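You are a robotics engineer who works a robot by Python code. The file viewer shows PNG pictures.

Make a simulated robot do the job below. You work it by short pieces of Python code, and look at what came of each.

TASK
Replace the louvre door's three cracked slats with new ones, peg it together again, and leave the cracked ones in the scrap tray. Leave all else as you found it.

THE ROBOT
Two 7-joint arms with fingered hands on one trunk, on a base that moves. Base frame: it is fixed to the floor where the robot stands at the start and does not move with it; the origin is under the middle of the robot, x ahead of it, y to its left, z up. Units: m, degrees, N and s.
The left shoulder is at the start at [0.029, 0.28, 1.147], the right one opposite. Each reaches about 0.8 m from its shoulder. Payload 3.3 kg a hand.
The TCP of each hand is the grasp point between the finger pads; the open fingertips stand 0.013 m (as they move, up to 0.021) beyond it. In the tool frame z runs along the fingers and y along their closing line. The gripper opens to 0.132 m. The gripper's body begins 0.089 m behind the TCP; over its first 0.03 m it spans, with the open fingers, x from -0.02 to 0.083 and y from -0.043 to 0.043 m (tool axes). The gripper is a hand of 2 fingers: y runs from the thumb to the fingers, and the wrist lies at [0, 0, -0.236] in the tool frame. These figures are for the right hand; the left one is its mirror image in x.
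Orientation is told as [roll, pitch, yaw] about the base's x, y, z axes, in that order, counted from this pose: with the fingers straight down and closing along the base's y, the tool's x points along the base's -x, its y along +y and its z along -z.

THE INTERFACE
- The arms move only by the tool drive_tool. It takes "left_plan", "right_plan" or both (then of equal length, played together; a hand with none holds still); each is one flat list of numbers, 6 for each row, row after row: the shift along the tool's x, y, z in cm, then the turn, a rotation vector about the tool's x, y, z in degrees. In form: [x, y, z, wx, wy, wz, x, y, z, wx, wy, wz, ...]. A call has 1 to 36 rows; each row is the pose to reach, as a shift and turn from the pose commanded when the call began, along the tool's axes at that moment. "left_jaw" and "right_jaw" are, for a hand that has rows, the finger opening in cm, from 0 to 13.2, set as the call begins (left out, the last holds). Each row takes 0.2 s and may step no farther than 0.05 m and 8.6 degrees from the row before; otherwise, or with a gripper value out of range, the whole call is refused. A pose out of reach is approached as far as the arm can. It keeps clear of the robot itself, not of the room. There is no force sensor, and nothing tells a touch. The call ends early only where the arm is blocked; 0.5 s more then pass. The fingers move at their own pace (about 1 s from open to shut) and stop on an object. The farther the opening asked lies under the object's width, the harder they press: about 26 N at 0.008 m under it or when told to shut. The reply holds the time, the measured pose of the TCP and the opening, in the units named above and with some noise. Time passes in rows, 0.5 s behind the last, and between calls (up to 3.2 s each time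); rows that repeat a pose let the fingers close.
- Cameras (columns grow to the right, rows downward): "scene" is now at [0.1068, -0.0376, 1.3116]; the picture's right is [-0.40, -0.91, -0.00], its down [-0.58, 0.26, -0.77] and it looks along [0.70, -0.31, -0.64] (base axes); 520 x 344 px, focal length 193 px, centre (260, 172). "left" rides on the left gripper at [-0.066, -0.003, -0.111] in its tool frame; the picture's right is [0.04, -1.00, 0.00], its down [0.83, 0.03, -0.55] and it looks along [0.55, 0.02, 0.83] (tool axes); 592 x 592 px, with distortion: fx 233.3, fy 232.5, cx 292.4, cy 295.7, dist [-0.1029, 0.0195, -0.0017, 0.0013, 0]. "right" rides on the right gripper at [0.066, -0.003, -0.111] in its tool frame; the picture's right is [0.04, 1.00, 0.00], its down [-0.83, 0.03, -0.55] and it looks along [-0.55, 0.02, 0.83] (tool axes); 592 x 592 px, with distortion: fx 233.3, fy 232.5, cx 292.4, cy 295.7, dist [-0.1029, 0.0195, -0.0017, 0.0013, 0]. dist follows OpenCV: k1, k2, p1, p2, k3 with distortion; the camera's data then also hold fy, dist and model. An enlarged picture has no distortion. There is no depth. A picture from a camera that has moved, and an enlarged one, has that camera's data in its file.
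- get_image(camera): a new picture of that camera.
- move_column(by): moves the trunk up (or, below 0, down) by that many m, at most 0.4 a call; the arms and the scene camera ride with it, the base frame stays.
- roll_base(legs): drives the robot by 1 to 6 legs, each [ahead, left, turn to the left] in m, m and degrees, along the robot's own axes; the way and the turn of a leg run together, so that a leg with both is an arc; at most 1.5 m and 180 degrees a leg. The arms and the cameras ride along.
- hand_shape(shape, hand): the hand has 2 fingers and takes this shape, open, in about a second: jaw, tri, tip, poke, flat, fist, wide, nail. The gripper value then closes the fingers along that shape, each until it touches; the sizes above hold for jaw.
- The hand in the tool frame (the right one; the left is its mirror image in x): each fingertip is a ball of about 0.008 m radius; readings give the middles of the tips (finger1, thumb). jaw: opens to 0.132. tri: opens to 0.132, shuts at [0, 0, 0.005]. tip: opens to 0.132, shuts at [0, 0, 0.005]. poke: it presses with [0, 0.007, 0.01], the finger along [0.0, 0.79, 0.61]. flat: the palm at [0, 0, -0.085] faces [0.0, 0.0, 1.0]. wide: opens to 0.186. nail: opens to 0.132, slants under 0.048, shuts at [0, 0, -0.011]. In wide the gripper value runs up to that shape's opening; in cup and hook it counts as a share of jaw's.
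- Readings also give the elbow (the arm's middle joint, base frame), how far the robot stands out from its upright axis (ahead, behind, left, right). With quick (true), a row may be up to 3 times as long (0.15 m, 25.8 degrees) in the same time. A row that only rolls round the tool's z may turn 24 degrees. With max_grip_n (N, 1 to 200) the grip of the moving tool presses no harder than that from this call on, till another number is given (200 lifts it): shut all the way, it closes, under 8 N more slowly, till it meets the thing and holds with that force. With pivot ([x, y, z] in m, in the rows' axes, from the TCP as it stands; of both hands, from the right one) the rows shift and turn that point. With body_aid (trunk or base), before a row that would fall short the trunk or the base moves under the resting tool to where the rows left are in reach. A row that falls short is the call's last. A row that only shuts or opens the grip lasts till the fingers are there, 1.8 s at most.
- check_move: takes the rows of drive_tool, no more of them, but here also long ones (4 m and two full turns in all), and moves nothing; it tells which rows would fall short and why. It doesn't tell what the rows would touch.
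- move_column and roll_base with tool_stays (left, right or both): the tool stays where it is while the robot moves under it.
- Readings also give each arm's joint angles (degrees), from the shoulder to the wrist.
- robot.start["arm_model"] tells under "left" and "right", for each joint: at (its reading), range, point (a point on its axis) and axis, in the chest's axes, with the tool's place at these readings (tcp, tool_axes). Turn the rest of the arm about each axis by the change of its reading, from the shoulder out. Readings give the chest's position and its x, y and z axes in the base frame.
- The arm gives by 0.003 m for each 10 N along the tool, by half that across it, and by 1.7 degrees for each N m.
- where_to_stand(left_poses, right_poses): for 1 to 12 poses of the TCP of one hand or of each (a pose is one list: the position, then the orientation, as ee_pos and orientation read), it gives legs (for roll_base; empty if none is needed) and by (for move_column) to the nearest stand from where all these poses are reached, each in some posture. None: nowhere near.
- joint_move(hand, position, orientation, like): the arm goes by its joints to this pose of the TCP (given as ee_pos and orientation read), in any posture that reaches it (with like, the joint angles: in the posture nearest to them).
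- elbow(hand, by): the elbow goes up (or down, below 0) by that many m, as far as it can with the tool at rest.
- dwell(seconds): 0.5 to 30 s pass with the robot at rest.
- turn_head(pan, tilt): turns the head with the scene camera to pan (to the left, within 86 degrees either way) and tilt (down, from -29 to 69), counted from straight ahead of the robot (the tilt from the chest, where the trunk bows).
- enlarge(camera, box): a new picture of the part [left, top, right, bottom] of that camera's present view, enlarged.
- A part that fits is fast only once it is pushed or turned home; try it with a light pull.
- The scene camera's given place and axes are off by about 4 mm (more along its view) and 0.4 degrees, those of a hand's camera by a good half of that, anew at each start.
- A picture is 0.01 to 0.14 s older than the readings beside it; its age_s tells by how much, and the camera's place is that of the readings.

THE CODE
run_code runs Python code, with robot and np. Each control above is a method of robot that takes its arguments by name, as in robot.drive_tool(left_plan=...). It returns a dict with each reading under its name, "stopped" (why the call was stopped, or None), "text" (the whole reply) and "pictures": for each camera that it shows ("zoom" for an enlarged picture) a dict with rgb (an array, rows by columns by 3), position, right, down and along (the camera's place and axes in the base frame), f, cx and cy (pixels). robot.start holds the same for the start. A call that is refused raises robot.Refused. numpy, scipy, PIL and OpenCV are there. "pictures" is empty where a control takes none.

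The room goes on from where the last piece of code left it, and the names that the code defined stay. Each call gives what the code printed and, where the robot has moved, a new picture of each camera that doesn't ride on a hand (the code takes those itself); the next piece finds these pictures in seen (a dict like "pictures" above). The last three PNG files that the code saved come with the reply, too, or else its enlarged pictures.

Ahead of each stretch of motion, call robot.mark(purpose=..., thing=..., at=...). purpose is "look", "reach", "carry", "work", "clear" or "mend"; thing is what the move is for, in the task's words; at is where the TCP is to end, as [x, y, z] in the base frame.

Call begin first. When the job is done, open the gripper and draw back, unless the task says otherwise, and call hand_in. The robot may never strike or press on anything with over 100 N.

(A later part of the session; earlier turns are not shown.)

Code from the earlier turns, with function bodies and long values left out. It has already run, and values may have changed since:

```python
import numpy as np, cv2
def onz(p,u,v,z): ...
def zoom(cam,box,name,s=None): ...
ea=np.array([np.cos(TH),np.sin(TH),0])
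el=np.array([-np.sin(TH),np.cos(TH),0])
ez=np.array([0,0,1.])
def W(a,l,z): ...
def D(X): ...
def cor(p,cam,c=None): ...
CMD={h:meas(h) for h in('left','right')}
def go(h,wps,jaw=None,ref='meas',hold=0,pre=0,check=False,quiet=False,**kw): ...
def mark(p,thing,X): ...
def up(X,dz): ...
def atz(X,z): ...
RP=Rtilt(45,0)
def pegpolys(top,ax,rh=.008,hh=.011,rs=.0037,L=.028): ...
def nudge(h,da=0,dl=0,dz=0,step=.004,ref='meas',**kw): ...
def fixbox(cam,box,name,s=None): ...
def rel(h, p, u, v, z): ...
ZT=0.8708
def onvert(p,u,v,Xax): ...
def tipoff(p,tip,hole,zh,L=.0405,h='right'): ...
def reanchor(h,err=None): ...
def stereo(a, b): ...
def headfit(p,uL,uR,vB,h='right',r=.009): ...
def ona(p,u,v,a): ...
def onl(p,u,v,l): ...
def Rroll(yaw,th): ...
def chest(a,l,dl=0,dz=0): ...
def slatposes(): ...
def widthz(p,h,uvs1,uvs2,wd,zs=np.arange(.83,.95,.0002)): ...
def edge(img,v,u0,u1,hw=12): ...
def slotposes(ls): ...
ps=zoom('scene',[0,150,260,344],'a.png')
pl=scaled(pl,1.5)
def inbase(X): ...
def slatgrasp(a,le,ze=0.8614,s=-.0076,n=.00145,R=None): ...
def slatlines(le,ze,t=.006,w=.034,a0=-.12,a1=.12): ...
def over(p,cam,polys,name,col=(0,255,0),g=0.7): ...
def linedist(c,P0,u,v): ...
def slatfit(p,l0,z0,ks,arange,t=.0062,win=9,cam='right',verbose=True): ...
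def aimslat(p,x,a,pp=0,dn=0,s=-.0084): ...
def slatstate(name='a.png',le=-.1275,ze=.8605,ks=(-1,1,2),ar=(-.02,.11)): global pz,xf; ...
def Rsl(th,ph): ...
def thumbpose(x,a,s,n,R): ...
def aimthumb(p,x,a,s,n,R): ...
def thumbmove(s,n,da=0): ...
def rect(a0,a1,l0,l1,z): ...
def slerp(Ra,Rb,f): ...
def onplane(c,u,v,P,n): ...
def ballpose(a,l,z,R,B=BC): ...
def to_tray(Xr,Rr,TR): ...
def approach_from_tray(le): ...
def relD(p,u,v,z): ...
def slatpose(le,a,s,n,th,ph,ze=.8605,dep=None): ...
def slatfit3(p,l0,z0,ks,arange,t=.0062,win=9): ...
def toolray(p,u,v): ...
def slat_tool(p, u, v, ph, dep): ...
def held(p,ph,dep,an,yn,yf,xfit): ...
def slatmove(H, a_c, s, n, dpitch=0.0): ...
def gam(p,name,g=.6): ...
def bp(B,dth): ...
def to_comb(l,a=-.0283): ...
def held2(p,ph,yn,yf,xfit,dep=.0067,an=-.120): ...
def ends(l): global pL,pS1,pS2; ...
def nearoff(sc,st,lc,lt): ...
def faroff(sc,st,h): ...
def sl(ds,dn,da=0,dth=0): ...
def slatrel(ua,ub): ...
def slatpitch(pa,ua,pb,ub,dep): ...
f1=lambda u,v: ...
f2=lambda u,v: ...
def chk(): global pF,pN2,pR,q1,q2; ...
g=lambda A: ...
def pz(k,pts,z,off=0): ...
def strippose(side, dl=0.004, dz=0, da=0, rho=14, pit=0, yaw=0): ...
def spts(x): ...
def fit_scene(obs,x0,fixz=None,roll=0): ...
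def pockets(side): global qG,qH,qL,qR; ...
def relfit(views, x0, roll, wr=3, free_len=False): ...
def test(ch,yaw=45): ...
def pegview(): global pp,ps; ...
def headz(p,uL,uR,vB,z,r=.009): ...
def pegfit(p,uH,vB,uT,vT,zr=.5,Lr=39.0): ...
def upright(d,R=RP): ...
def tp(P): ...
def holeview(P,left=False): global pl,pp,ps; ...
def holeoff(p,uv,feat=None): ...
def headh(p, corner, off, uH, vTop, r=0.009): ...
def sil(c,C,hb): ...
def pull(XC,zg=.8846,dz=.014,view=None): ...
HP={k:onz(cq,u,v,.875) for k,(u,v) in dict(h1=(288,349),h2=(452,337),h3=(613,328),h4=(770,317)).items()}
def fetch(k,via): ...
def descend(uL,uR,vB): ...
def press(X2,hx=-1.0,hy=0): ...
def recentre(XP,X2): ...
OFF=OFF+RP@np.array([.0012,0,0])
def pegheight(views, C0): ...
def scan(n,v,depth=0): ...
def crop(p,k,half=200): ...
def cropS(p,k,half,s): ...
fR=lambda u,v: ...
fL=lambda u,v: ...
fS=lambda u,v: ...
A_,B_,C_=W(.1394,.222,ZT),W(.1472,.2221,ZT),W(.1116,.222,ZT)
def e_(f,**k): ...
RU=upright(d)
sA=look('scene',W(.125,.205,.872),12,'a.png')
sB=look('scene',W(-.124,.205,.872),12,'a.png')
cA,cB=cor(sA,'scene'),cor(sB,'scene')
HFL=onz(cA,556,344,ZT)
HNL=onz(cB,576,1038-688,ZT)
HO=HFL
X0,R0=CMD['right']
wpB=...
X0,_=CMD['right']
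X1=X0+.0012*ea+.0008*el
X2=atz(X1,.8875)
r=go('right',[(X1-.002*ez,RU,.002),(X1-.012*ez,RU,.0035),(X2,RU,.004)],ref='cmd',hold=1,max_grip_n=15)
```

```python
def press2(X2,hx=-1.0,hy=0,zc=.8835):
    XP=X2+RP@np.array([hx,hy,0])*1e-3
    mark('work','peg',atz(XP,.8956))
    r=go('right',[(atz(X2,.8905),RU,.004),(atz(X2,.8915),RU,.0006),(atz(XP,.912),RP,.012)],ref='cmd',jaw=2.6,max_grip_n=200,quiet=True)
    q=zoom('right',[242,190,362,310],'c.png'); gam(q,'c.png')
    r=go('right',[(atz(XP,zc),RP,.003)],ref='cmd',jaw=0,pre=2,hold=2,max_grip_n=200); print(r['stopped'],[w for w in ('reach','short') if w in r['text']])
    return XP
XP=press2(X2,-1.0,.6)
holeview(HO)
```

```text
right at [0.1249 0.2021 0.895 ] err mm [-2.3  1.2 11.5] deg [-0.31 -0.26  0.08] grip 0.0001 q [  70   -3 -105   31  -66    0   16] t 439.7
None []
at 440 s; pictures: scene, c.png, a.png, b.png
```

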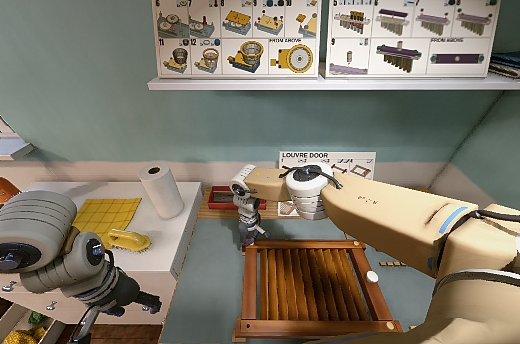

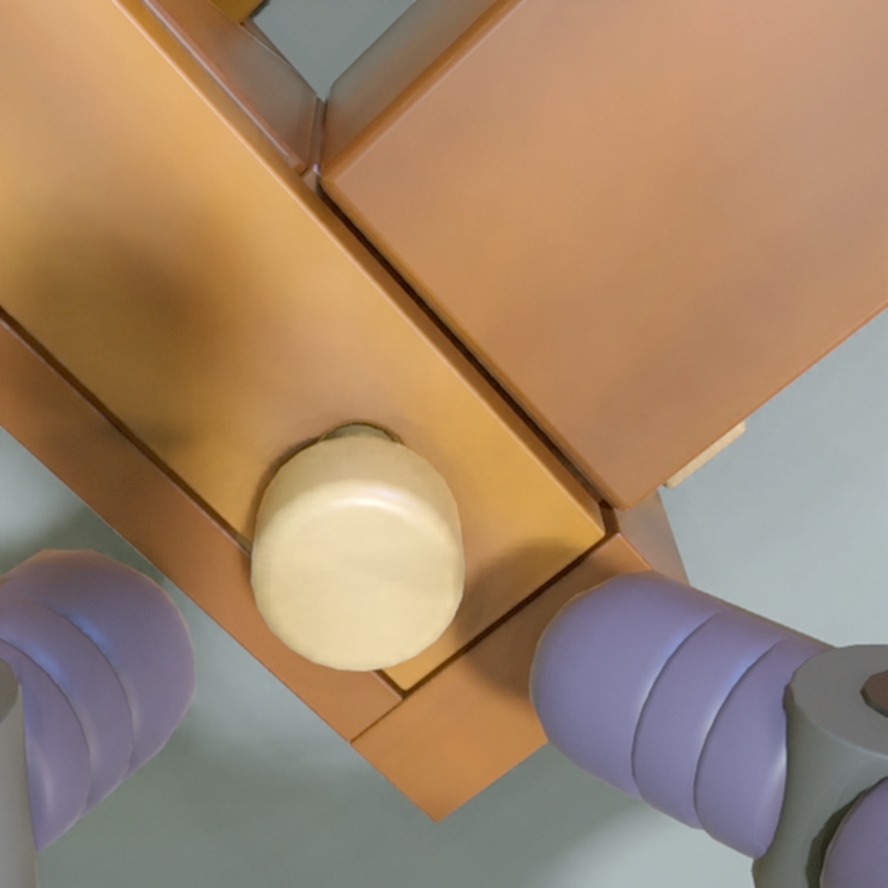

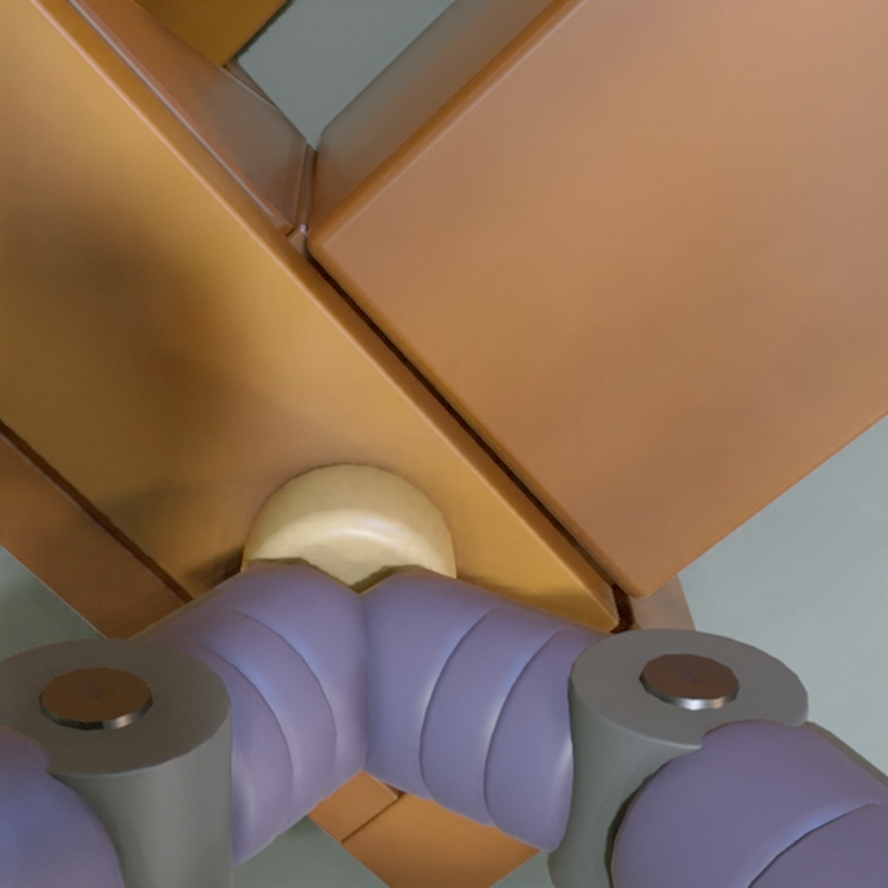

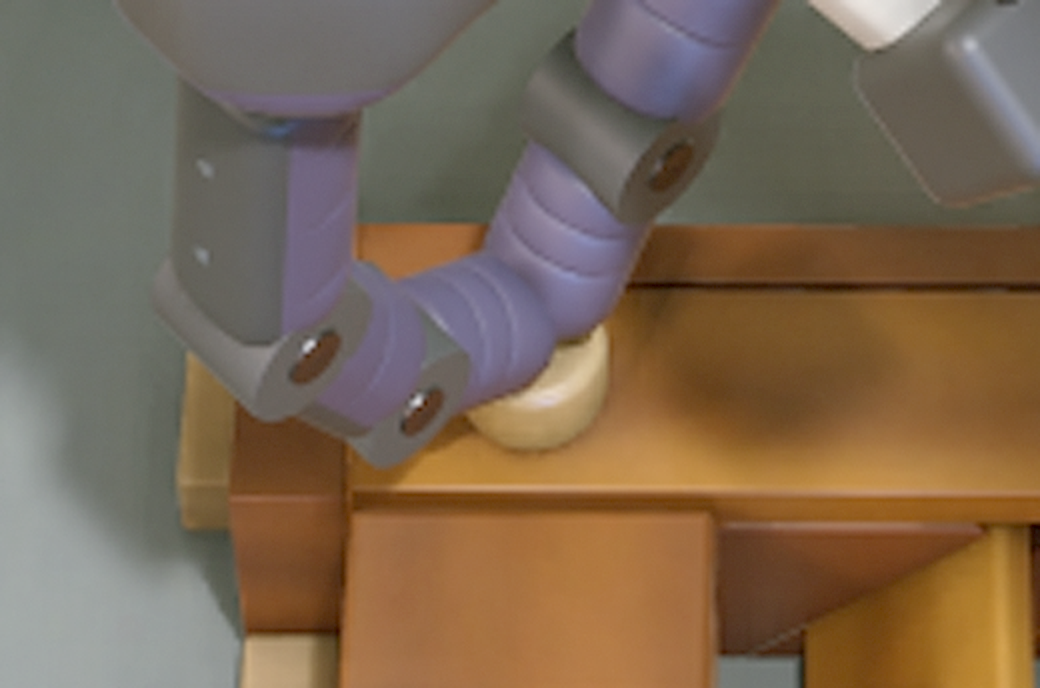

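```python
XC=XP+RP@np.array([.0012,-.0003,0]); mark('reach','peg',atz(XC,.8855))
r=go('right',[(atz(XP,.899),RP,.008)],ref='cmd',quiet=True)
r=go('right',[(atz(XC,.901),RP,.006)],ref='cmd',jaw=2.8,max_grip_n=200)
holeview(HO)
```

```text
right at [0.1256 0.1998 0.8994] err mm [-1.  -0.  -1.6] deg [-0.2  -0.18  0.04] grip 0.0126 q [  71    2 -102   40  -67   -4   19] t 441.4
at 442 s; pictures: scene, a.png, b.png
```

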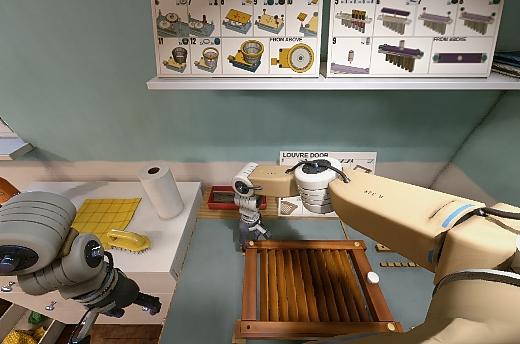

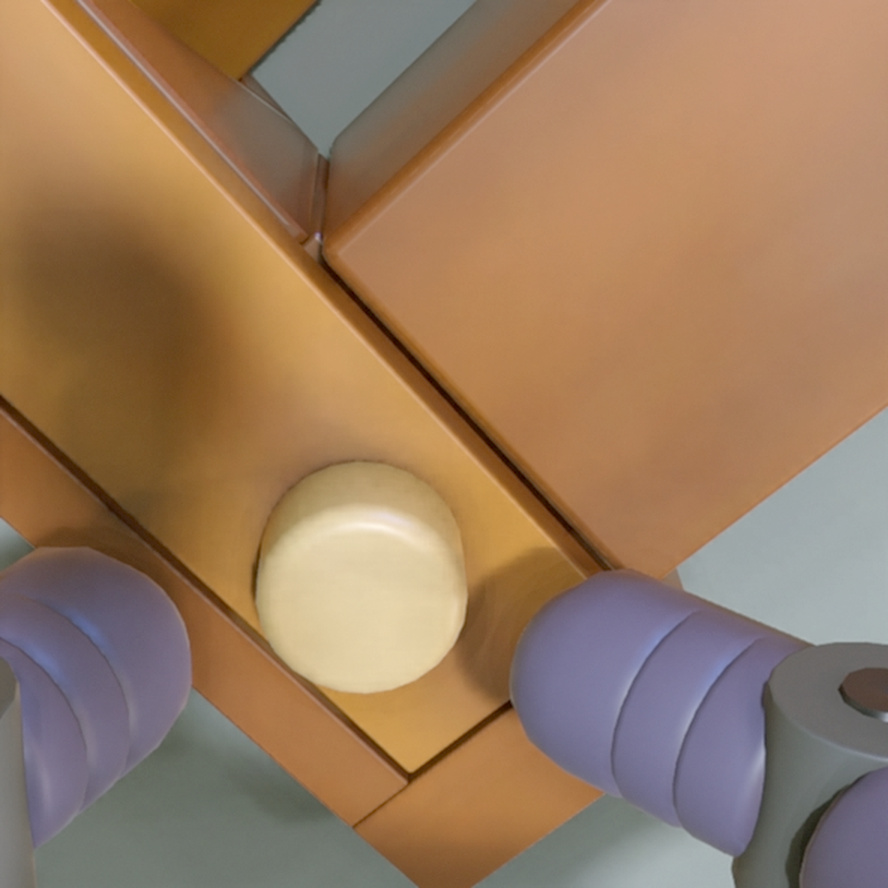

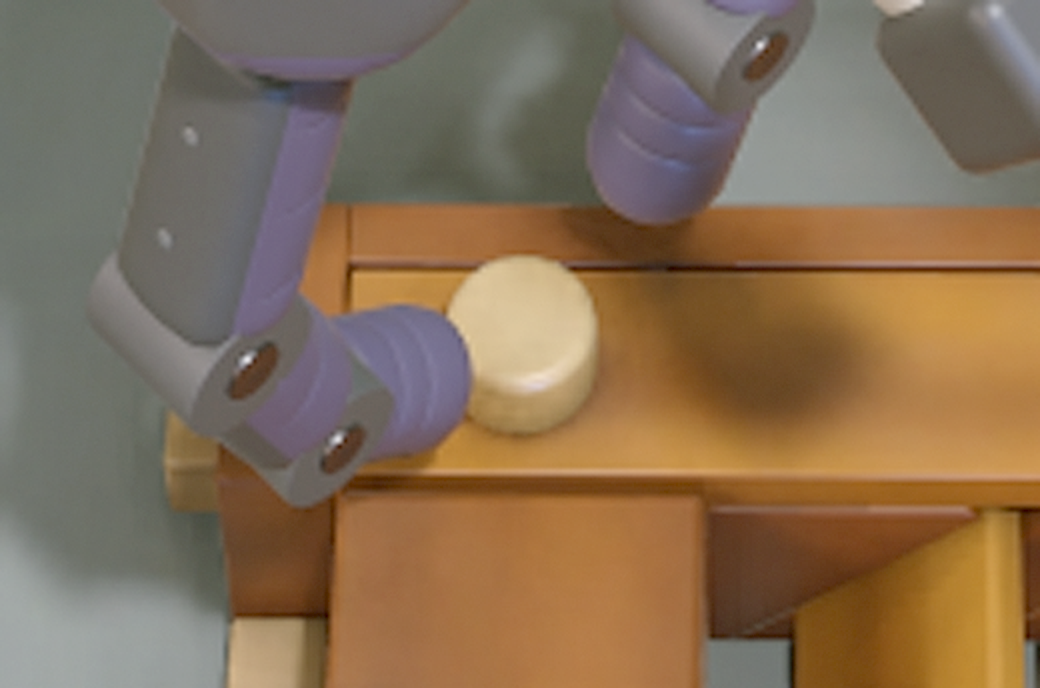

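```python
pegheight([(pp,'right',[(A_,(408,781)),(B_,(355,827))],dict(l=256,r=467,t=462,b=693)),(ps,'scene',[(A_,(350,260)),(B_,(350,205))],dict(l=445,r=598,t=255,b=435))],W(.1253,.2003,ZT))
c1=headfit(pp,256,467,693); print(c1.round(2))
XC=XC+RP@np.array([c1[0]*1e-3*.6,0,0])
q0=pull(XC,zg=.8852)
holeview(HO)
```

```text
da,dl,gap mm [0.65 0.25 0.25] res [-1.1  1.5 -3.4 -2.2 -2.5 -2.5 -1.7 -4. ]
[-2.46  0.32 19.94]
right at [0.1249 0.201  0.8846] err mm [-2.7  0.1 -0.6] deg [-0.29 -0.31  0.16] grip 0.0128 q [  69   -3 -105   30  -65    0   15] t 443.6
right at [0.1248 0.2013 0.888 ] err mm [-2.8  0.5 -2.2] deg [-0.2  -0.2   0.07] grip 0.0117 q [  69   -2 -104   32  -65   -1   16] t 444.6
at 445 s; pictures: scene, c.png, a.png, b.png
```

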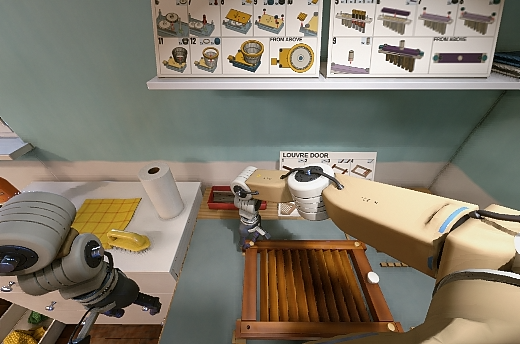

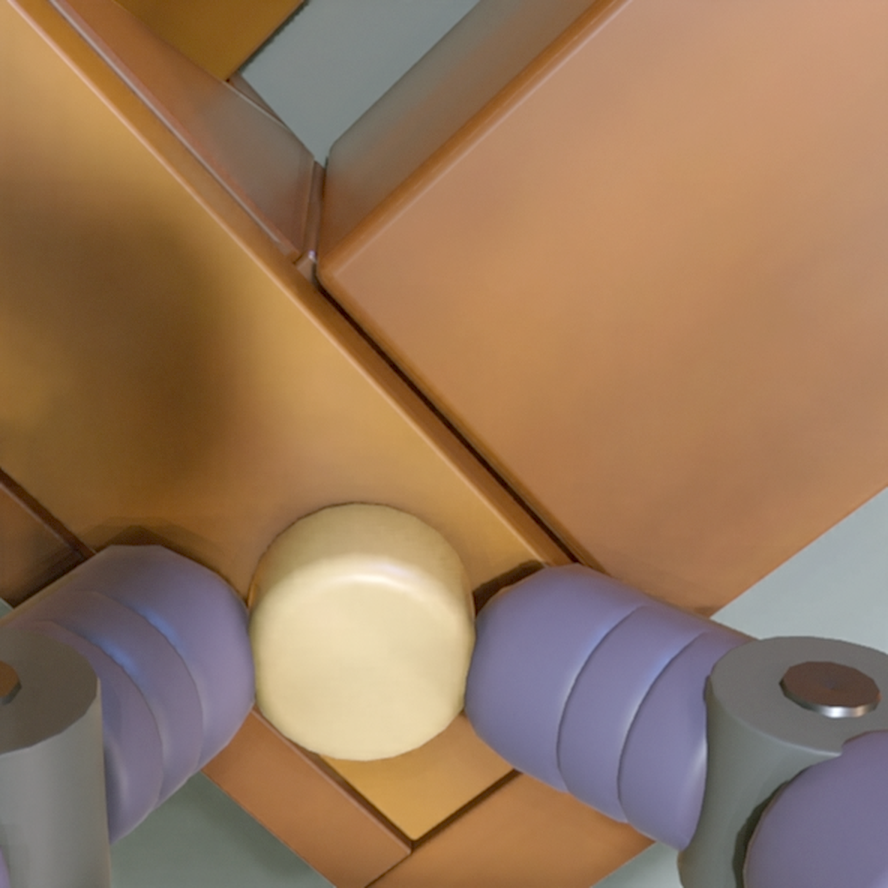

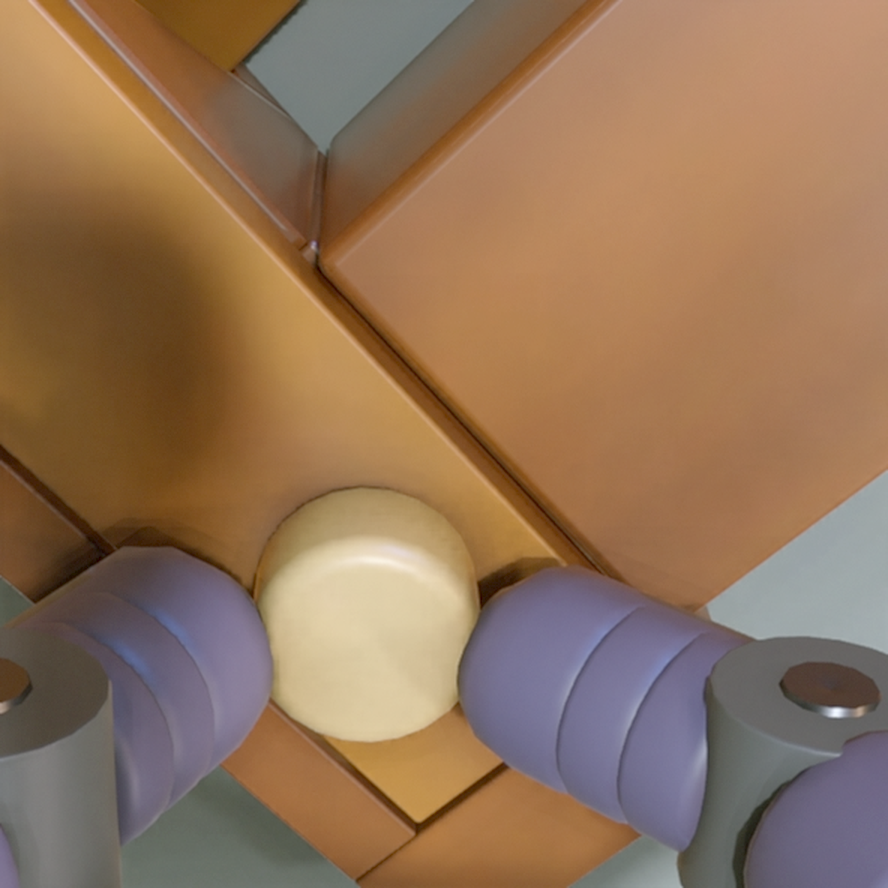

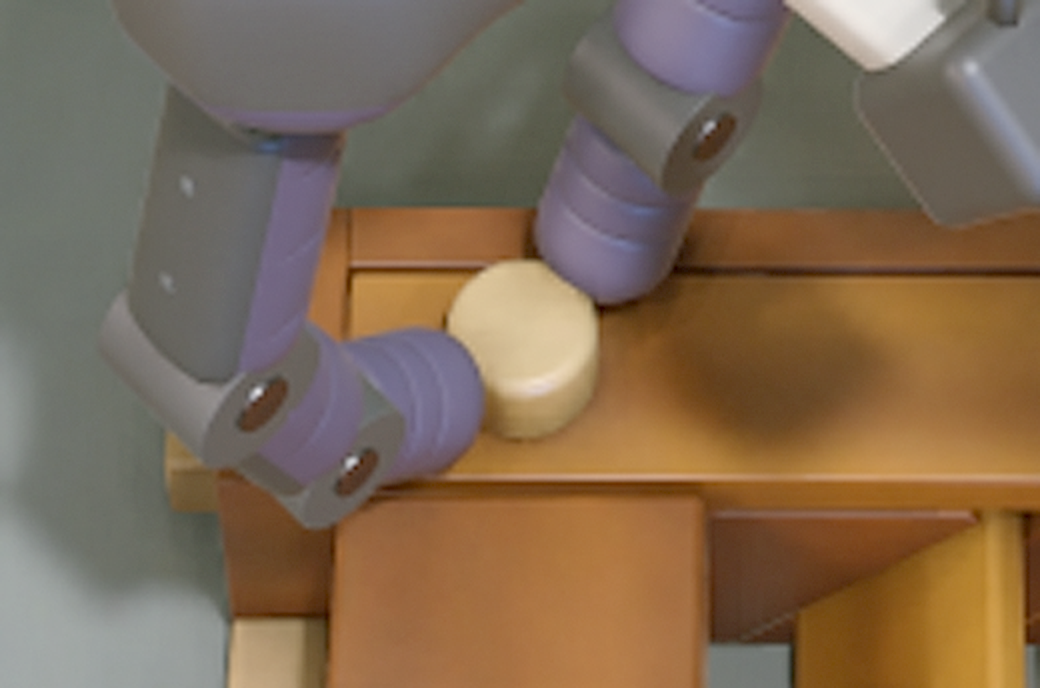

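```python
X0,_=CMD['right']
via=[(atz(X0,.905),RP,.012),(W(.125,.16,.925),RP,.03),(W(.127,-.28,.93),RP,.048)]
go('right',via+[(HP['h2']+OFF,RP,.03)],ref='cmd',check=True)
G2=fetch('h2',via)
```

```text
18 every row is in reach
right fingertips at the last pose, as now bent (base frame): [[0.876, -0.558, 0.868], [0.9, -0.577, 0.869]]
right at [ 0.129  -0.3496  0.8952] err mm [-0.5  2.8 -0.8] deg [-0.07  0.07  0.14] grip 0.0347 q [  57   75 -104   58  -45   15  -30] t 450.6
None []
at 451 s; pictures: scene, a.png, b.png
```

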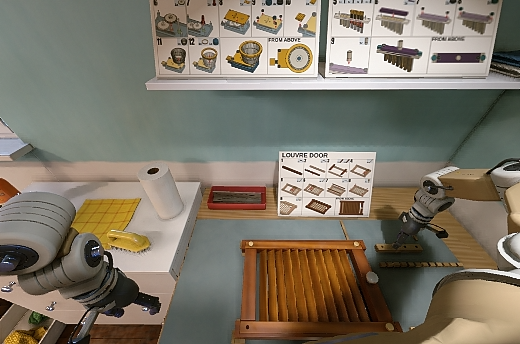

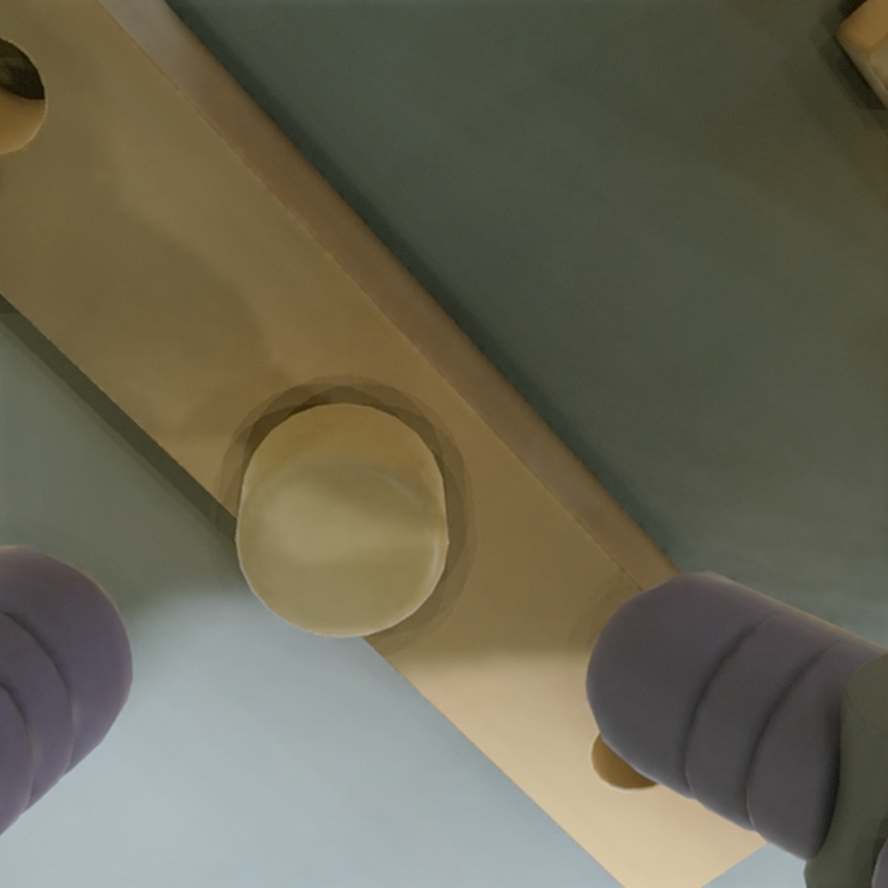

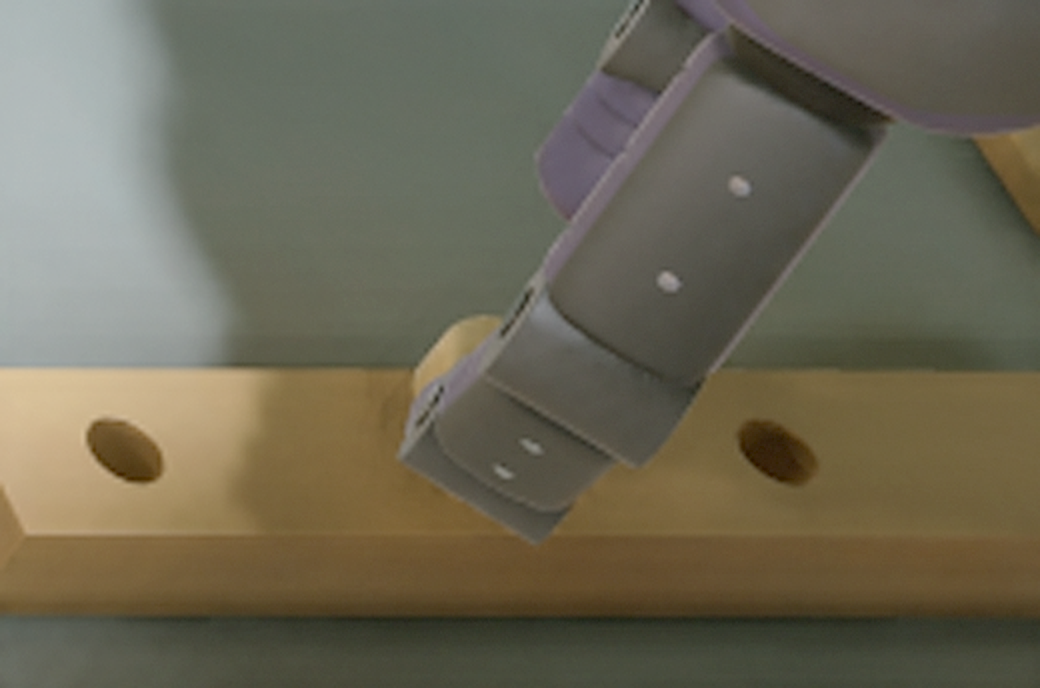

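```python
G2=descend(236,448,637)
```

```text
[ 1.9  -1.51 22.11] (array([ 1.29, -1.5 ]), array([ 1. , -1. , -0.1]), np.float64(23.3))
right at [ 0.1305 -0.3526  0.8736] err mm [ 1.   2.4 -0.4] deg [-0.01  0.01  0.07] grip 0.0347 q [  53   71 -104   52  -41   18  -30] t 451.8
at 452 s; pictures: scene, a.png, b.png
```

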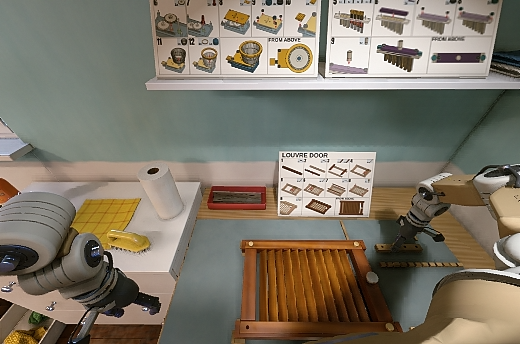

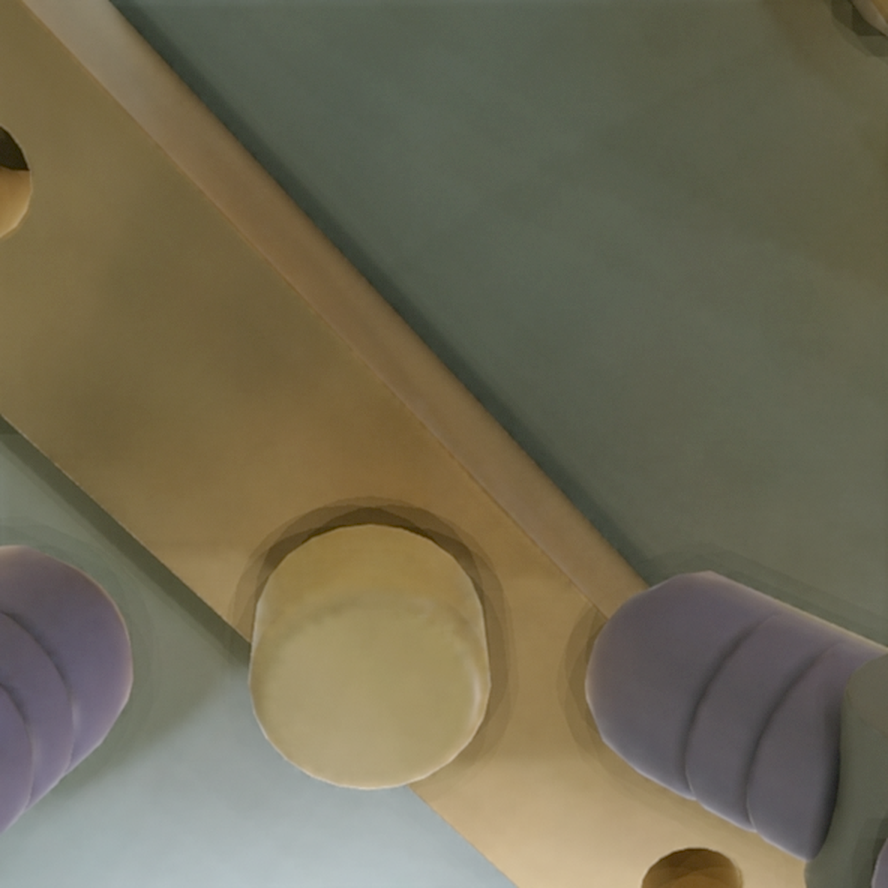

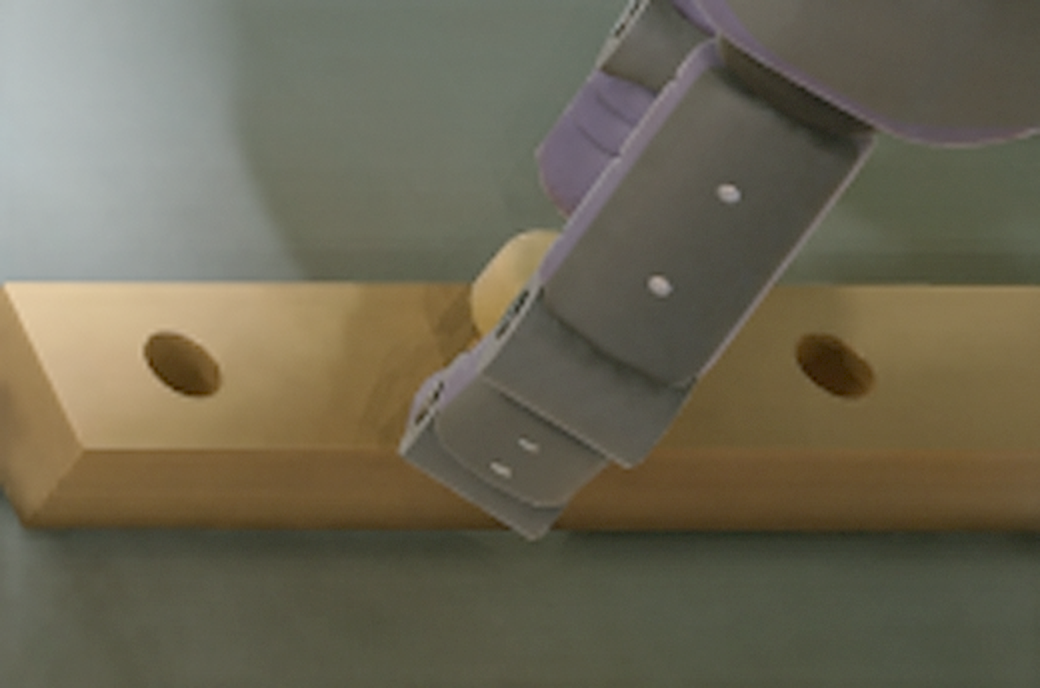

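```python
c=headfit(pp,249,490,789); print(c.round(2)); zr=c[2]
G2=G2+RP@np.array([.0008,.0006,0])
HO=HNL+.0008*ea; RU=RP; TT=np.array([-.001,0,.0393])
wpB=[(up(G2,.008),RP,.005),(up(G2,.04),RP,.014),(up(G2,.062)+.02*el,RP,.022),(W(.11,-.2,.942),RP,.045),(W(-.08,.15,.94),RP,.048),(tp(up(HO,.018))-.010*el+.008*ea,RP,.025),(tp(up(HO,.007)),RP,.008)]
go('right',wpB,ref='cmd',check=True)
r=go('right',[(G2,RP,.002)],jaw=0,ref='cmd',hold=1,max_grip_n=15)
mark('carry','peg',tp(up(HO,-.02)))
r=go('right',wpB,ref='cmd',hold=2)
print(r['stopped'], [w for w in ('reach','short') if w in r['text']])
holeview(HO,left=16)
```

```text
[0.46 0.89 0.45]
24 every row is in reach
right fingertips at the last pose, as now bent (base frame): [[0.54, -0.042, 0.911], [0.581, -0.072, 0.911]]
right at [ 0.1301 -0.3526  0.8736] err mm [ 1.6  2.6 -0.4] deg [-0.04 -0.04  0.05] grip 0.014 q [  52   71 -104   52  -41   18  -30] t 453.3
right at [-0.1254  0.1996  0.916 ] err mm [-0.6  0.6 -1.1] deg [-0.2  -0.06 -0.01] grip 0.0132 q [  72   -5 -113  100  -72  -22   84] t 459.4
None []
at 459 s; pictures: scene, a.png, b.png, c.png
```

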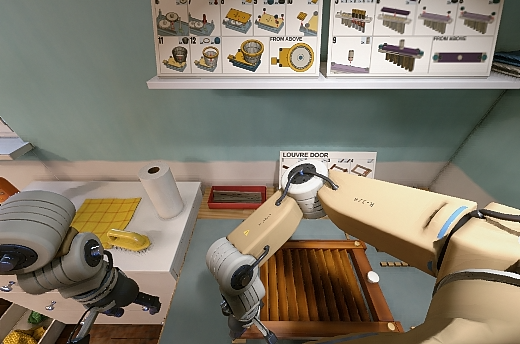

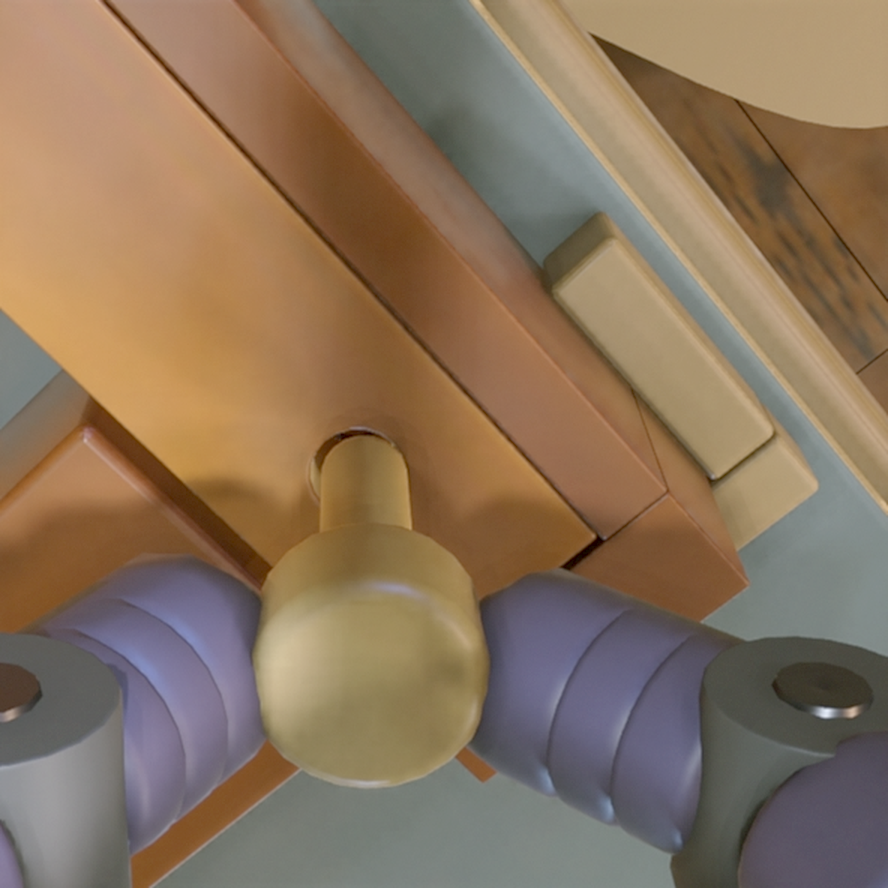

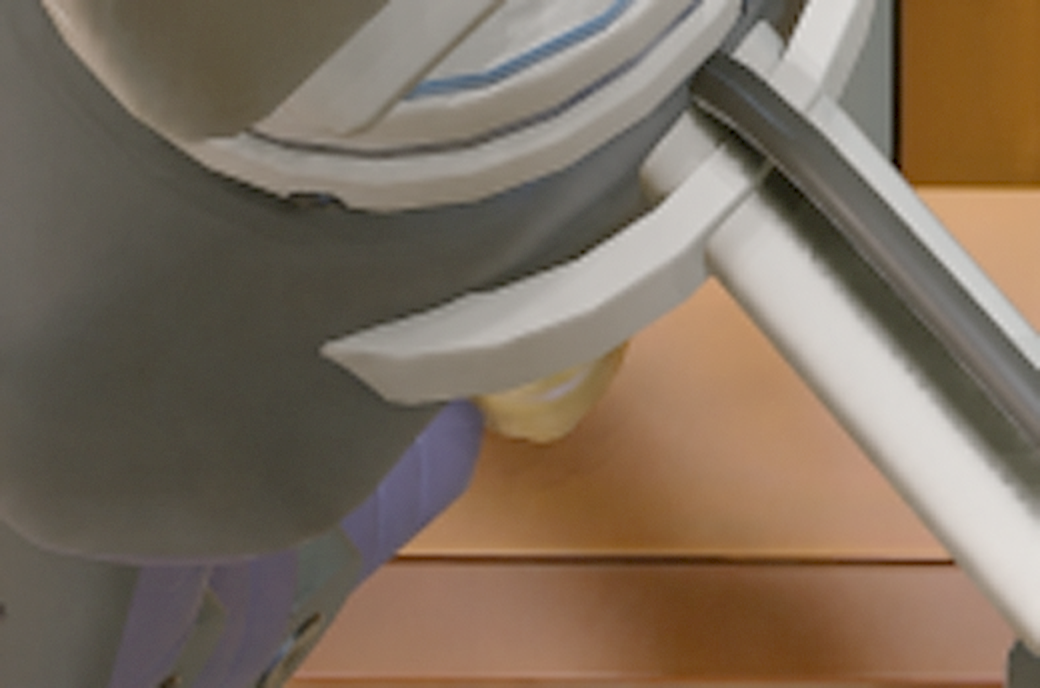

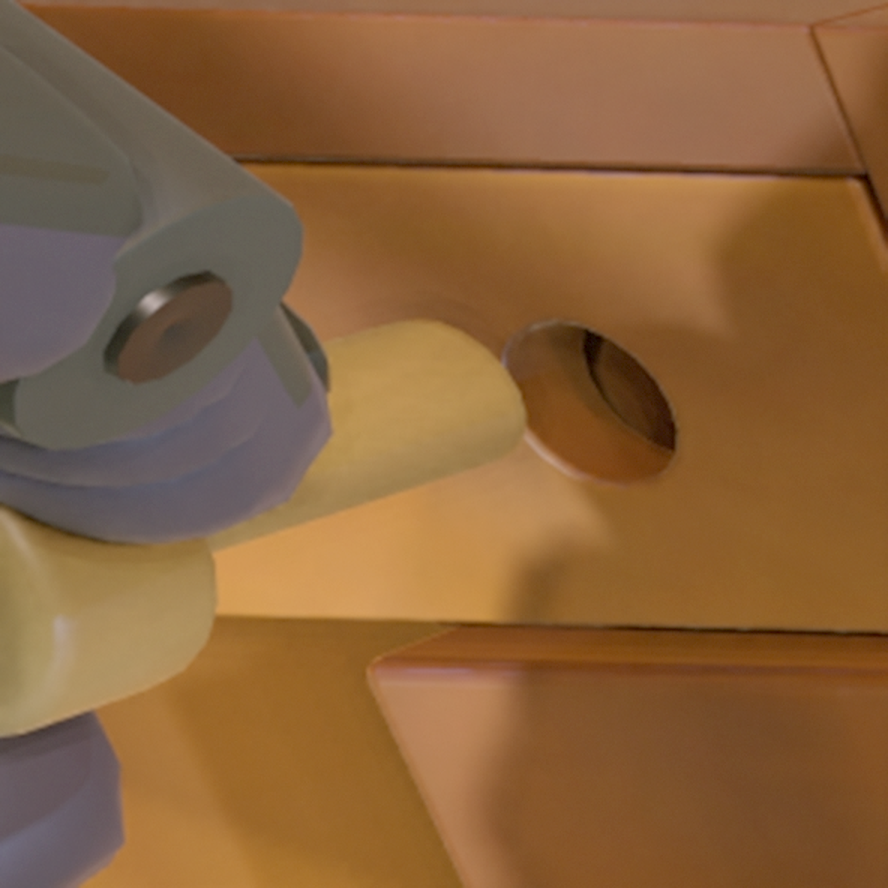

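```python
Hc,T,d=pegfit(pp,371,786,364,435,zr=zr); TT=T*1e-3
dd=stereo((pp,'right',(364,477),(357,476)),(pl,'left',(459,386),(589,402)))
holeoff(pp,(357,476),[(602,540),(668,491),(749,583)])
```

```text
head [0.75 1.   0.45] tip [ 0.72  0.36 39.45] tilt x,y deg [-0.  -0.9] tip width px 85.1
hole-tip [ 2.44  1.58 -6.76] hole [-0.1244  0.2     0.8726] [0.0, 0.0] [0.0, 0.0]
dz -2 hole-tip [ 2.87  2.01 -7.8 ]  [-13.5  21.9] [-21.7  22.1] [-21.7  35.9]
dz -1 hole-tip [ 2.57  1.7  -6.8 ]  [-13.5  21.7] [-21.6  22. ] [-21.5  35.7]
dz 0 hole-tip [ 2.27  1.39 -5.8 ]  [-13.4  21.6] [-21.4  21.8] [-21.4  35.4]
dz 1 hole-tip [ 1.97  1.09 -4.8 ]  [-13.3  21.4] [-21.3  21.7] [-21.3  35.2]
dz 2 hole-tip [ 1.67  0.78 -3.8 ]  [-13.2  21.3] [-21.1  21.5] [-21.1  35. ]
at 459 s; pictures: none, as the robot has not moved
```

```python
X0,_=CMD['right']; X1=X0+.0026*ea+.0015*el
r=go('right',[(X1-.0015*ez,RU,.002),(X1-.011*ez,RU,.0035)],ref='cmd',hold=1,max_grip_n=15)
holeview(HO,left=16)
```

```text
right at [-0.1225  0.1997  0.9048] err mm [-0.3 -0.8 -1.3] deg [-0.19 -0.04  0.01] grip 0.0132 q [  71   -5 -115   97  -69  -22   82] t 460.6
at 461 s; pictures: scene, a.png, b.png, c.png
```

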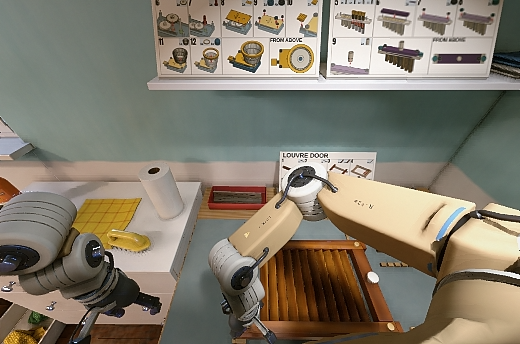

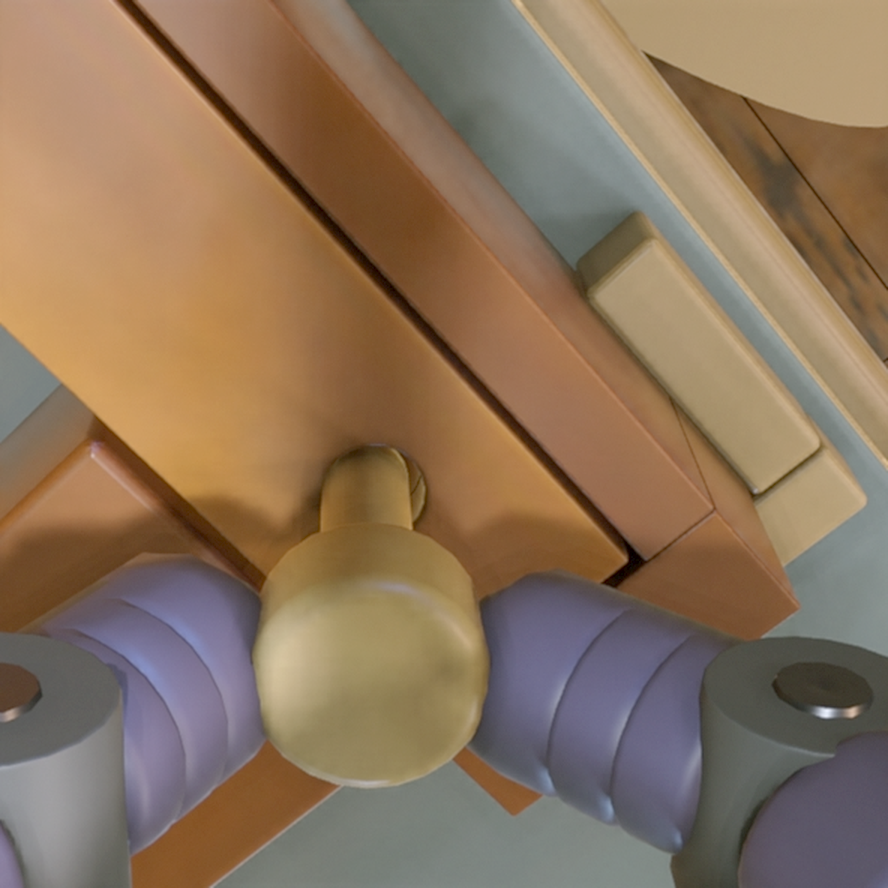

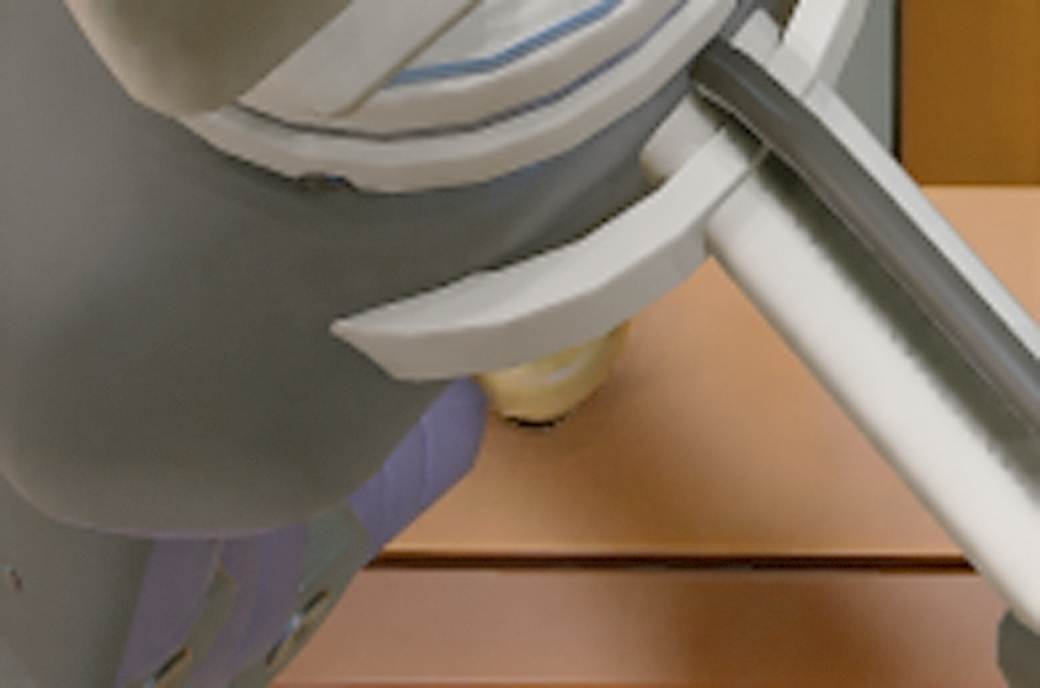

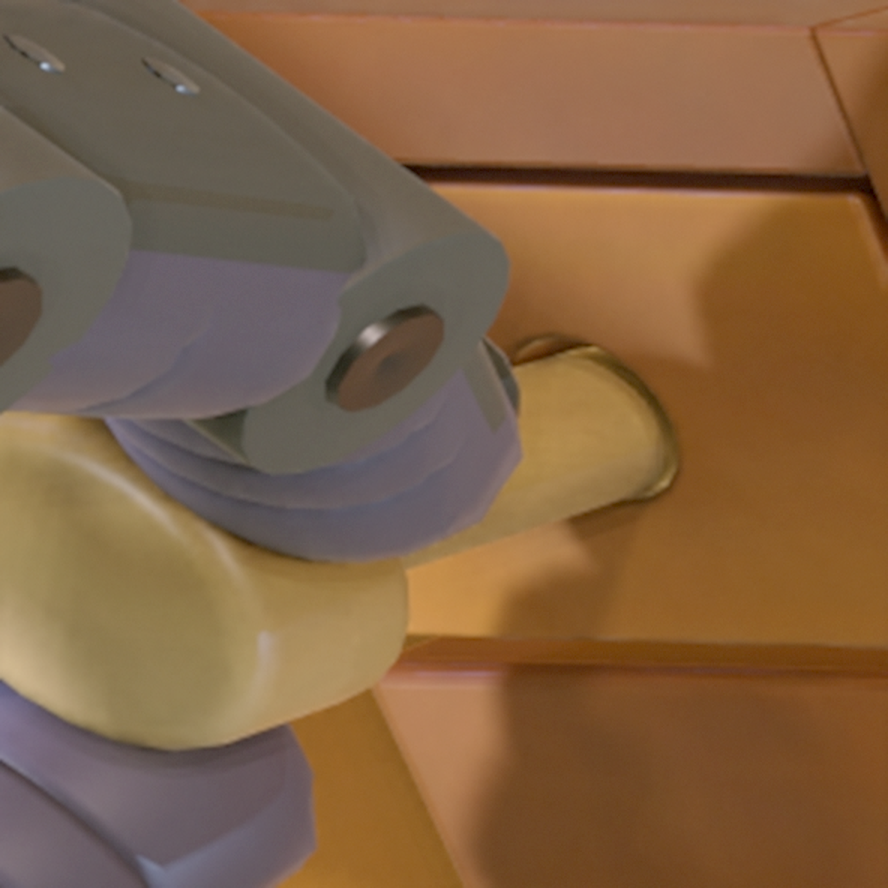

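```python
X0,_=CMD['right']; X2=atz(X0-.001*ea+.0003*el,.8878)
mark('work','peg',X2)
r=go('right',[(atz(X2,.904),RU,.003),(X2,RU,.004)],ref='cmd',hold=1,max_grip_n=15)
holeview(HO,left=16)
```

```text
right at [-0.1225  0.2013  0.8917] err mm [0.6 0.5 3.9] deg [-0.15 -0.06  0.11] grip 0.0136 q [  69   -5 -116   94  -67  -23   79] t 462.1
at 462 s; pictures: scene, a.png, b.png, c.png
```

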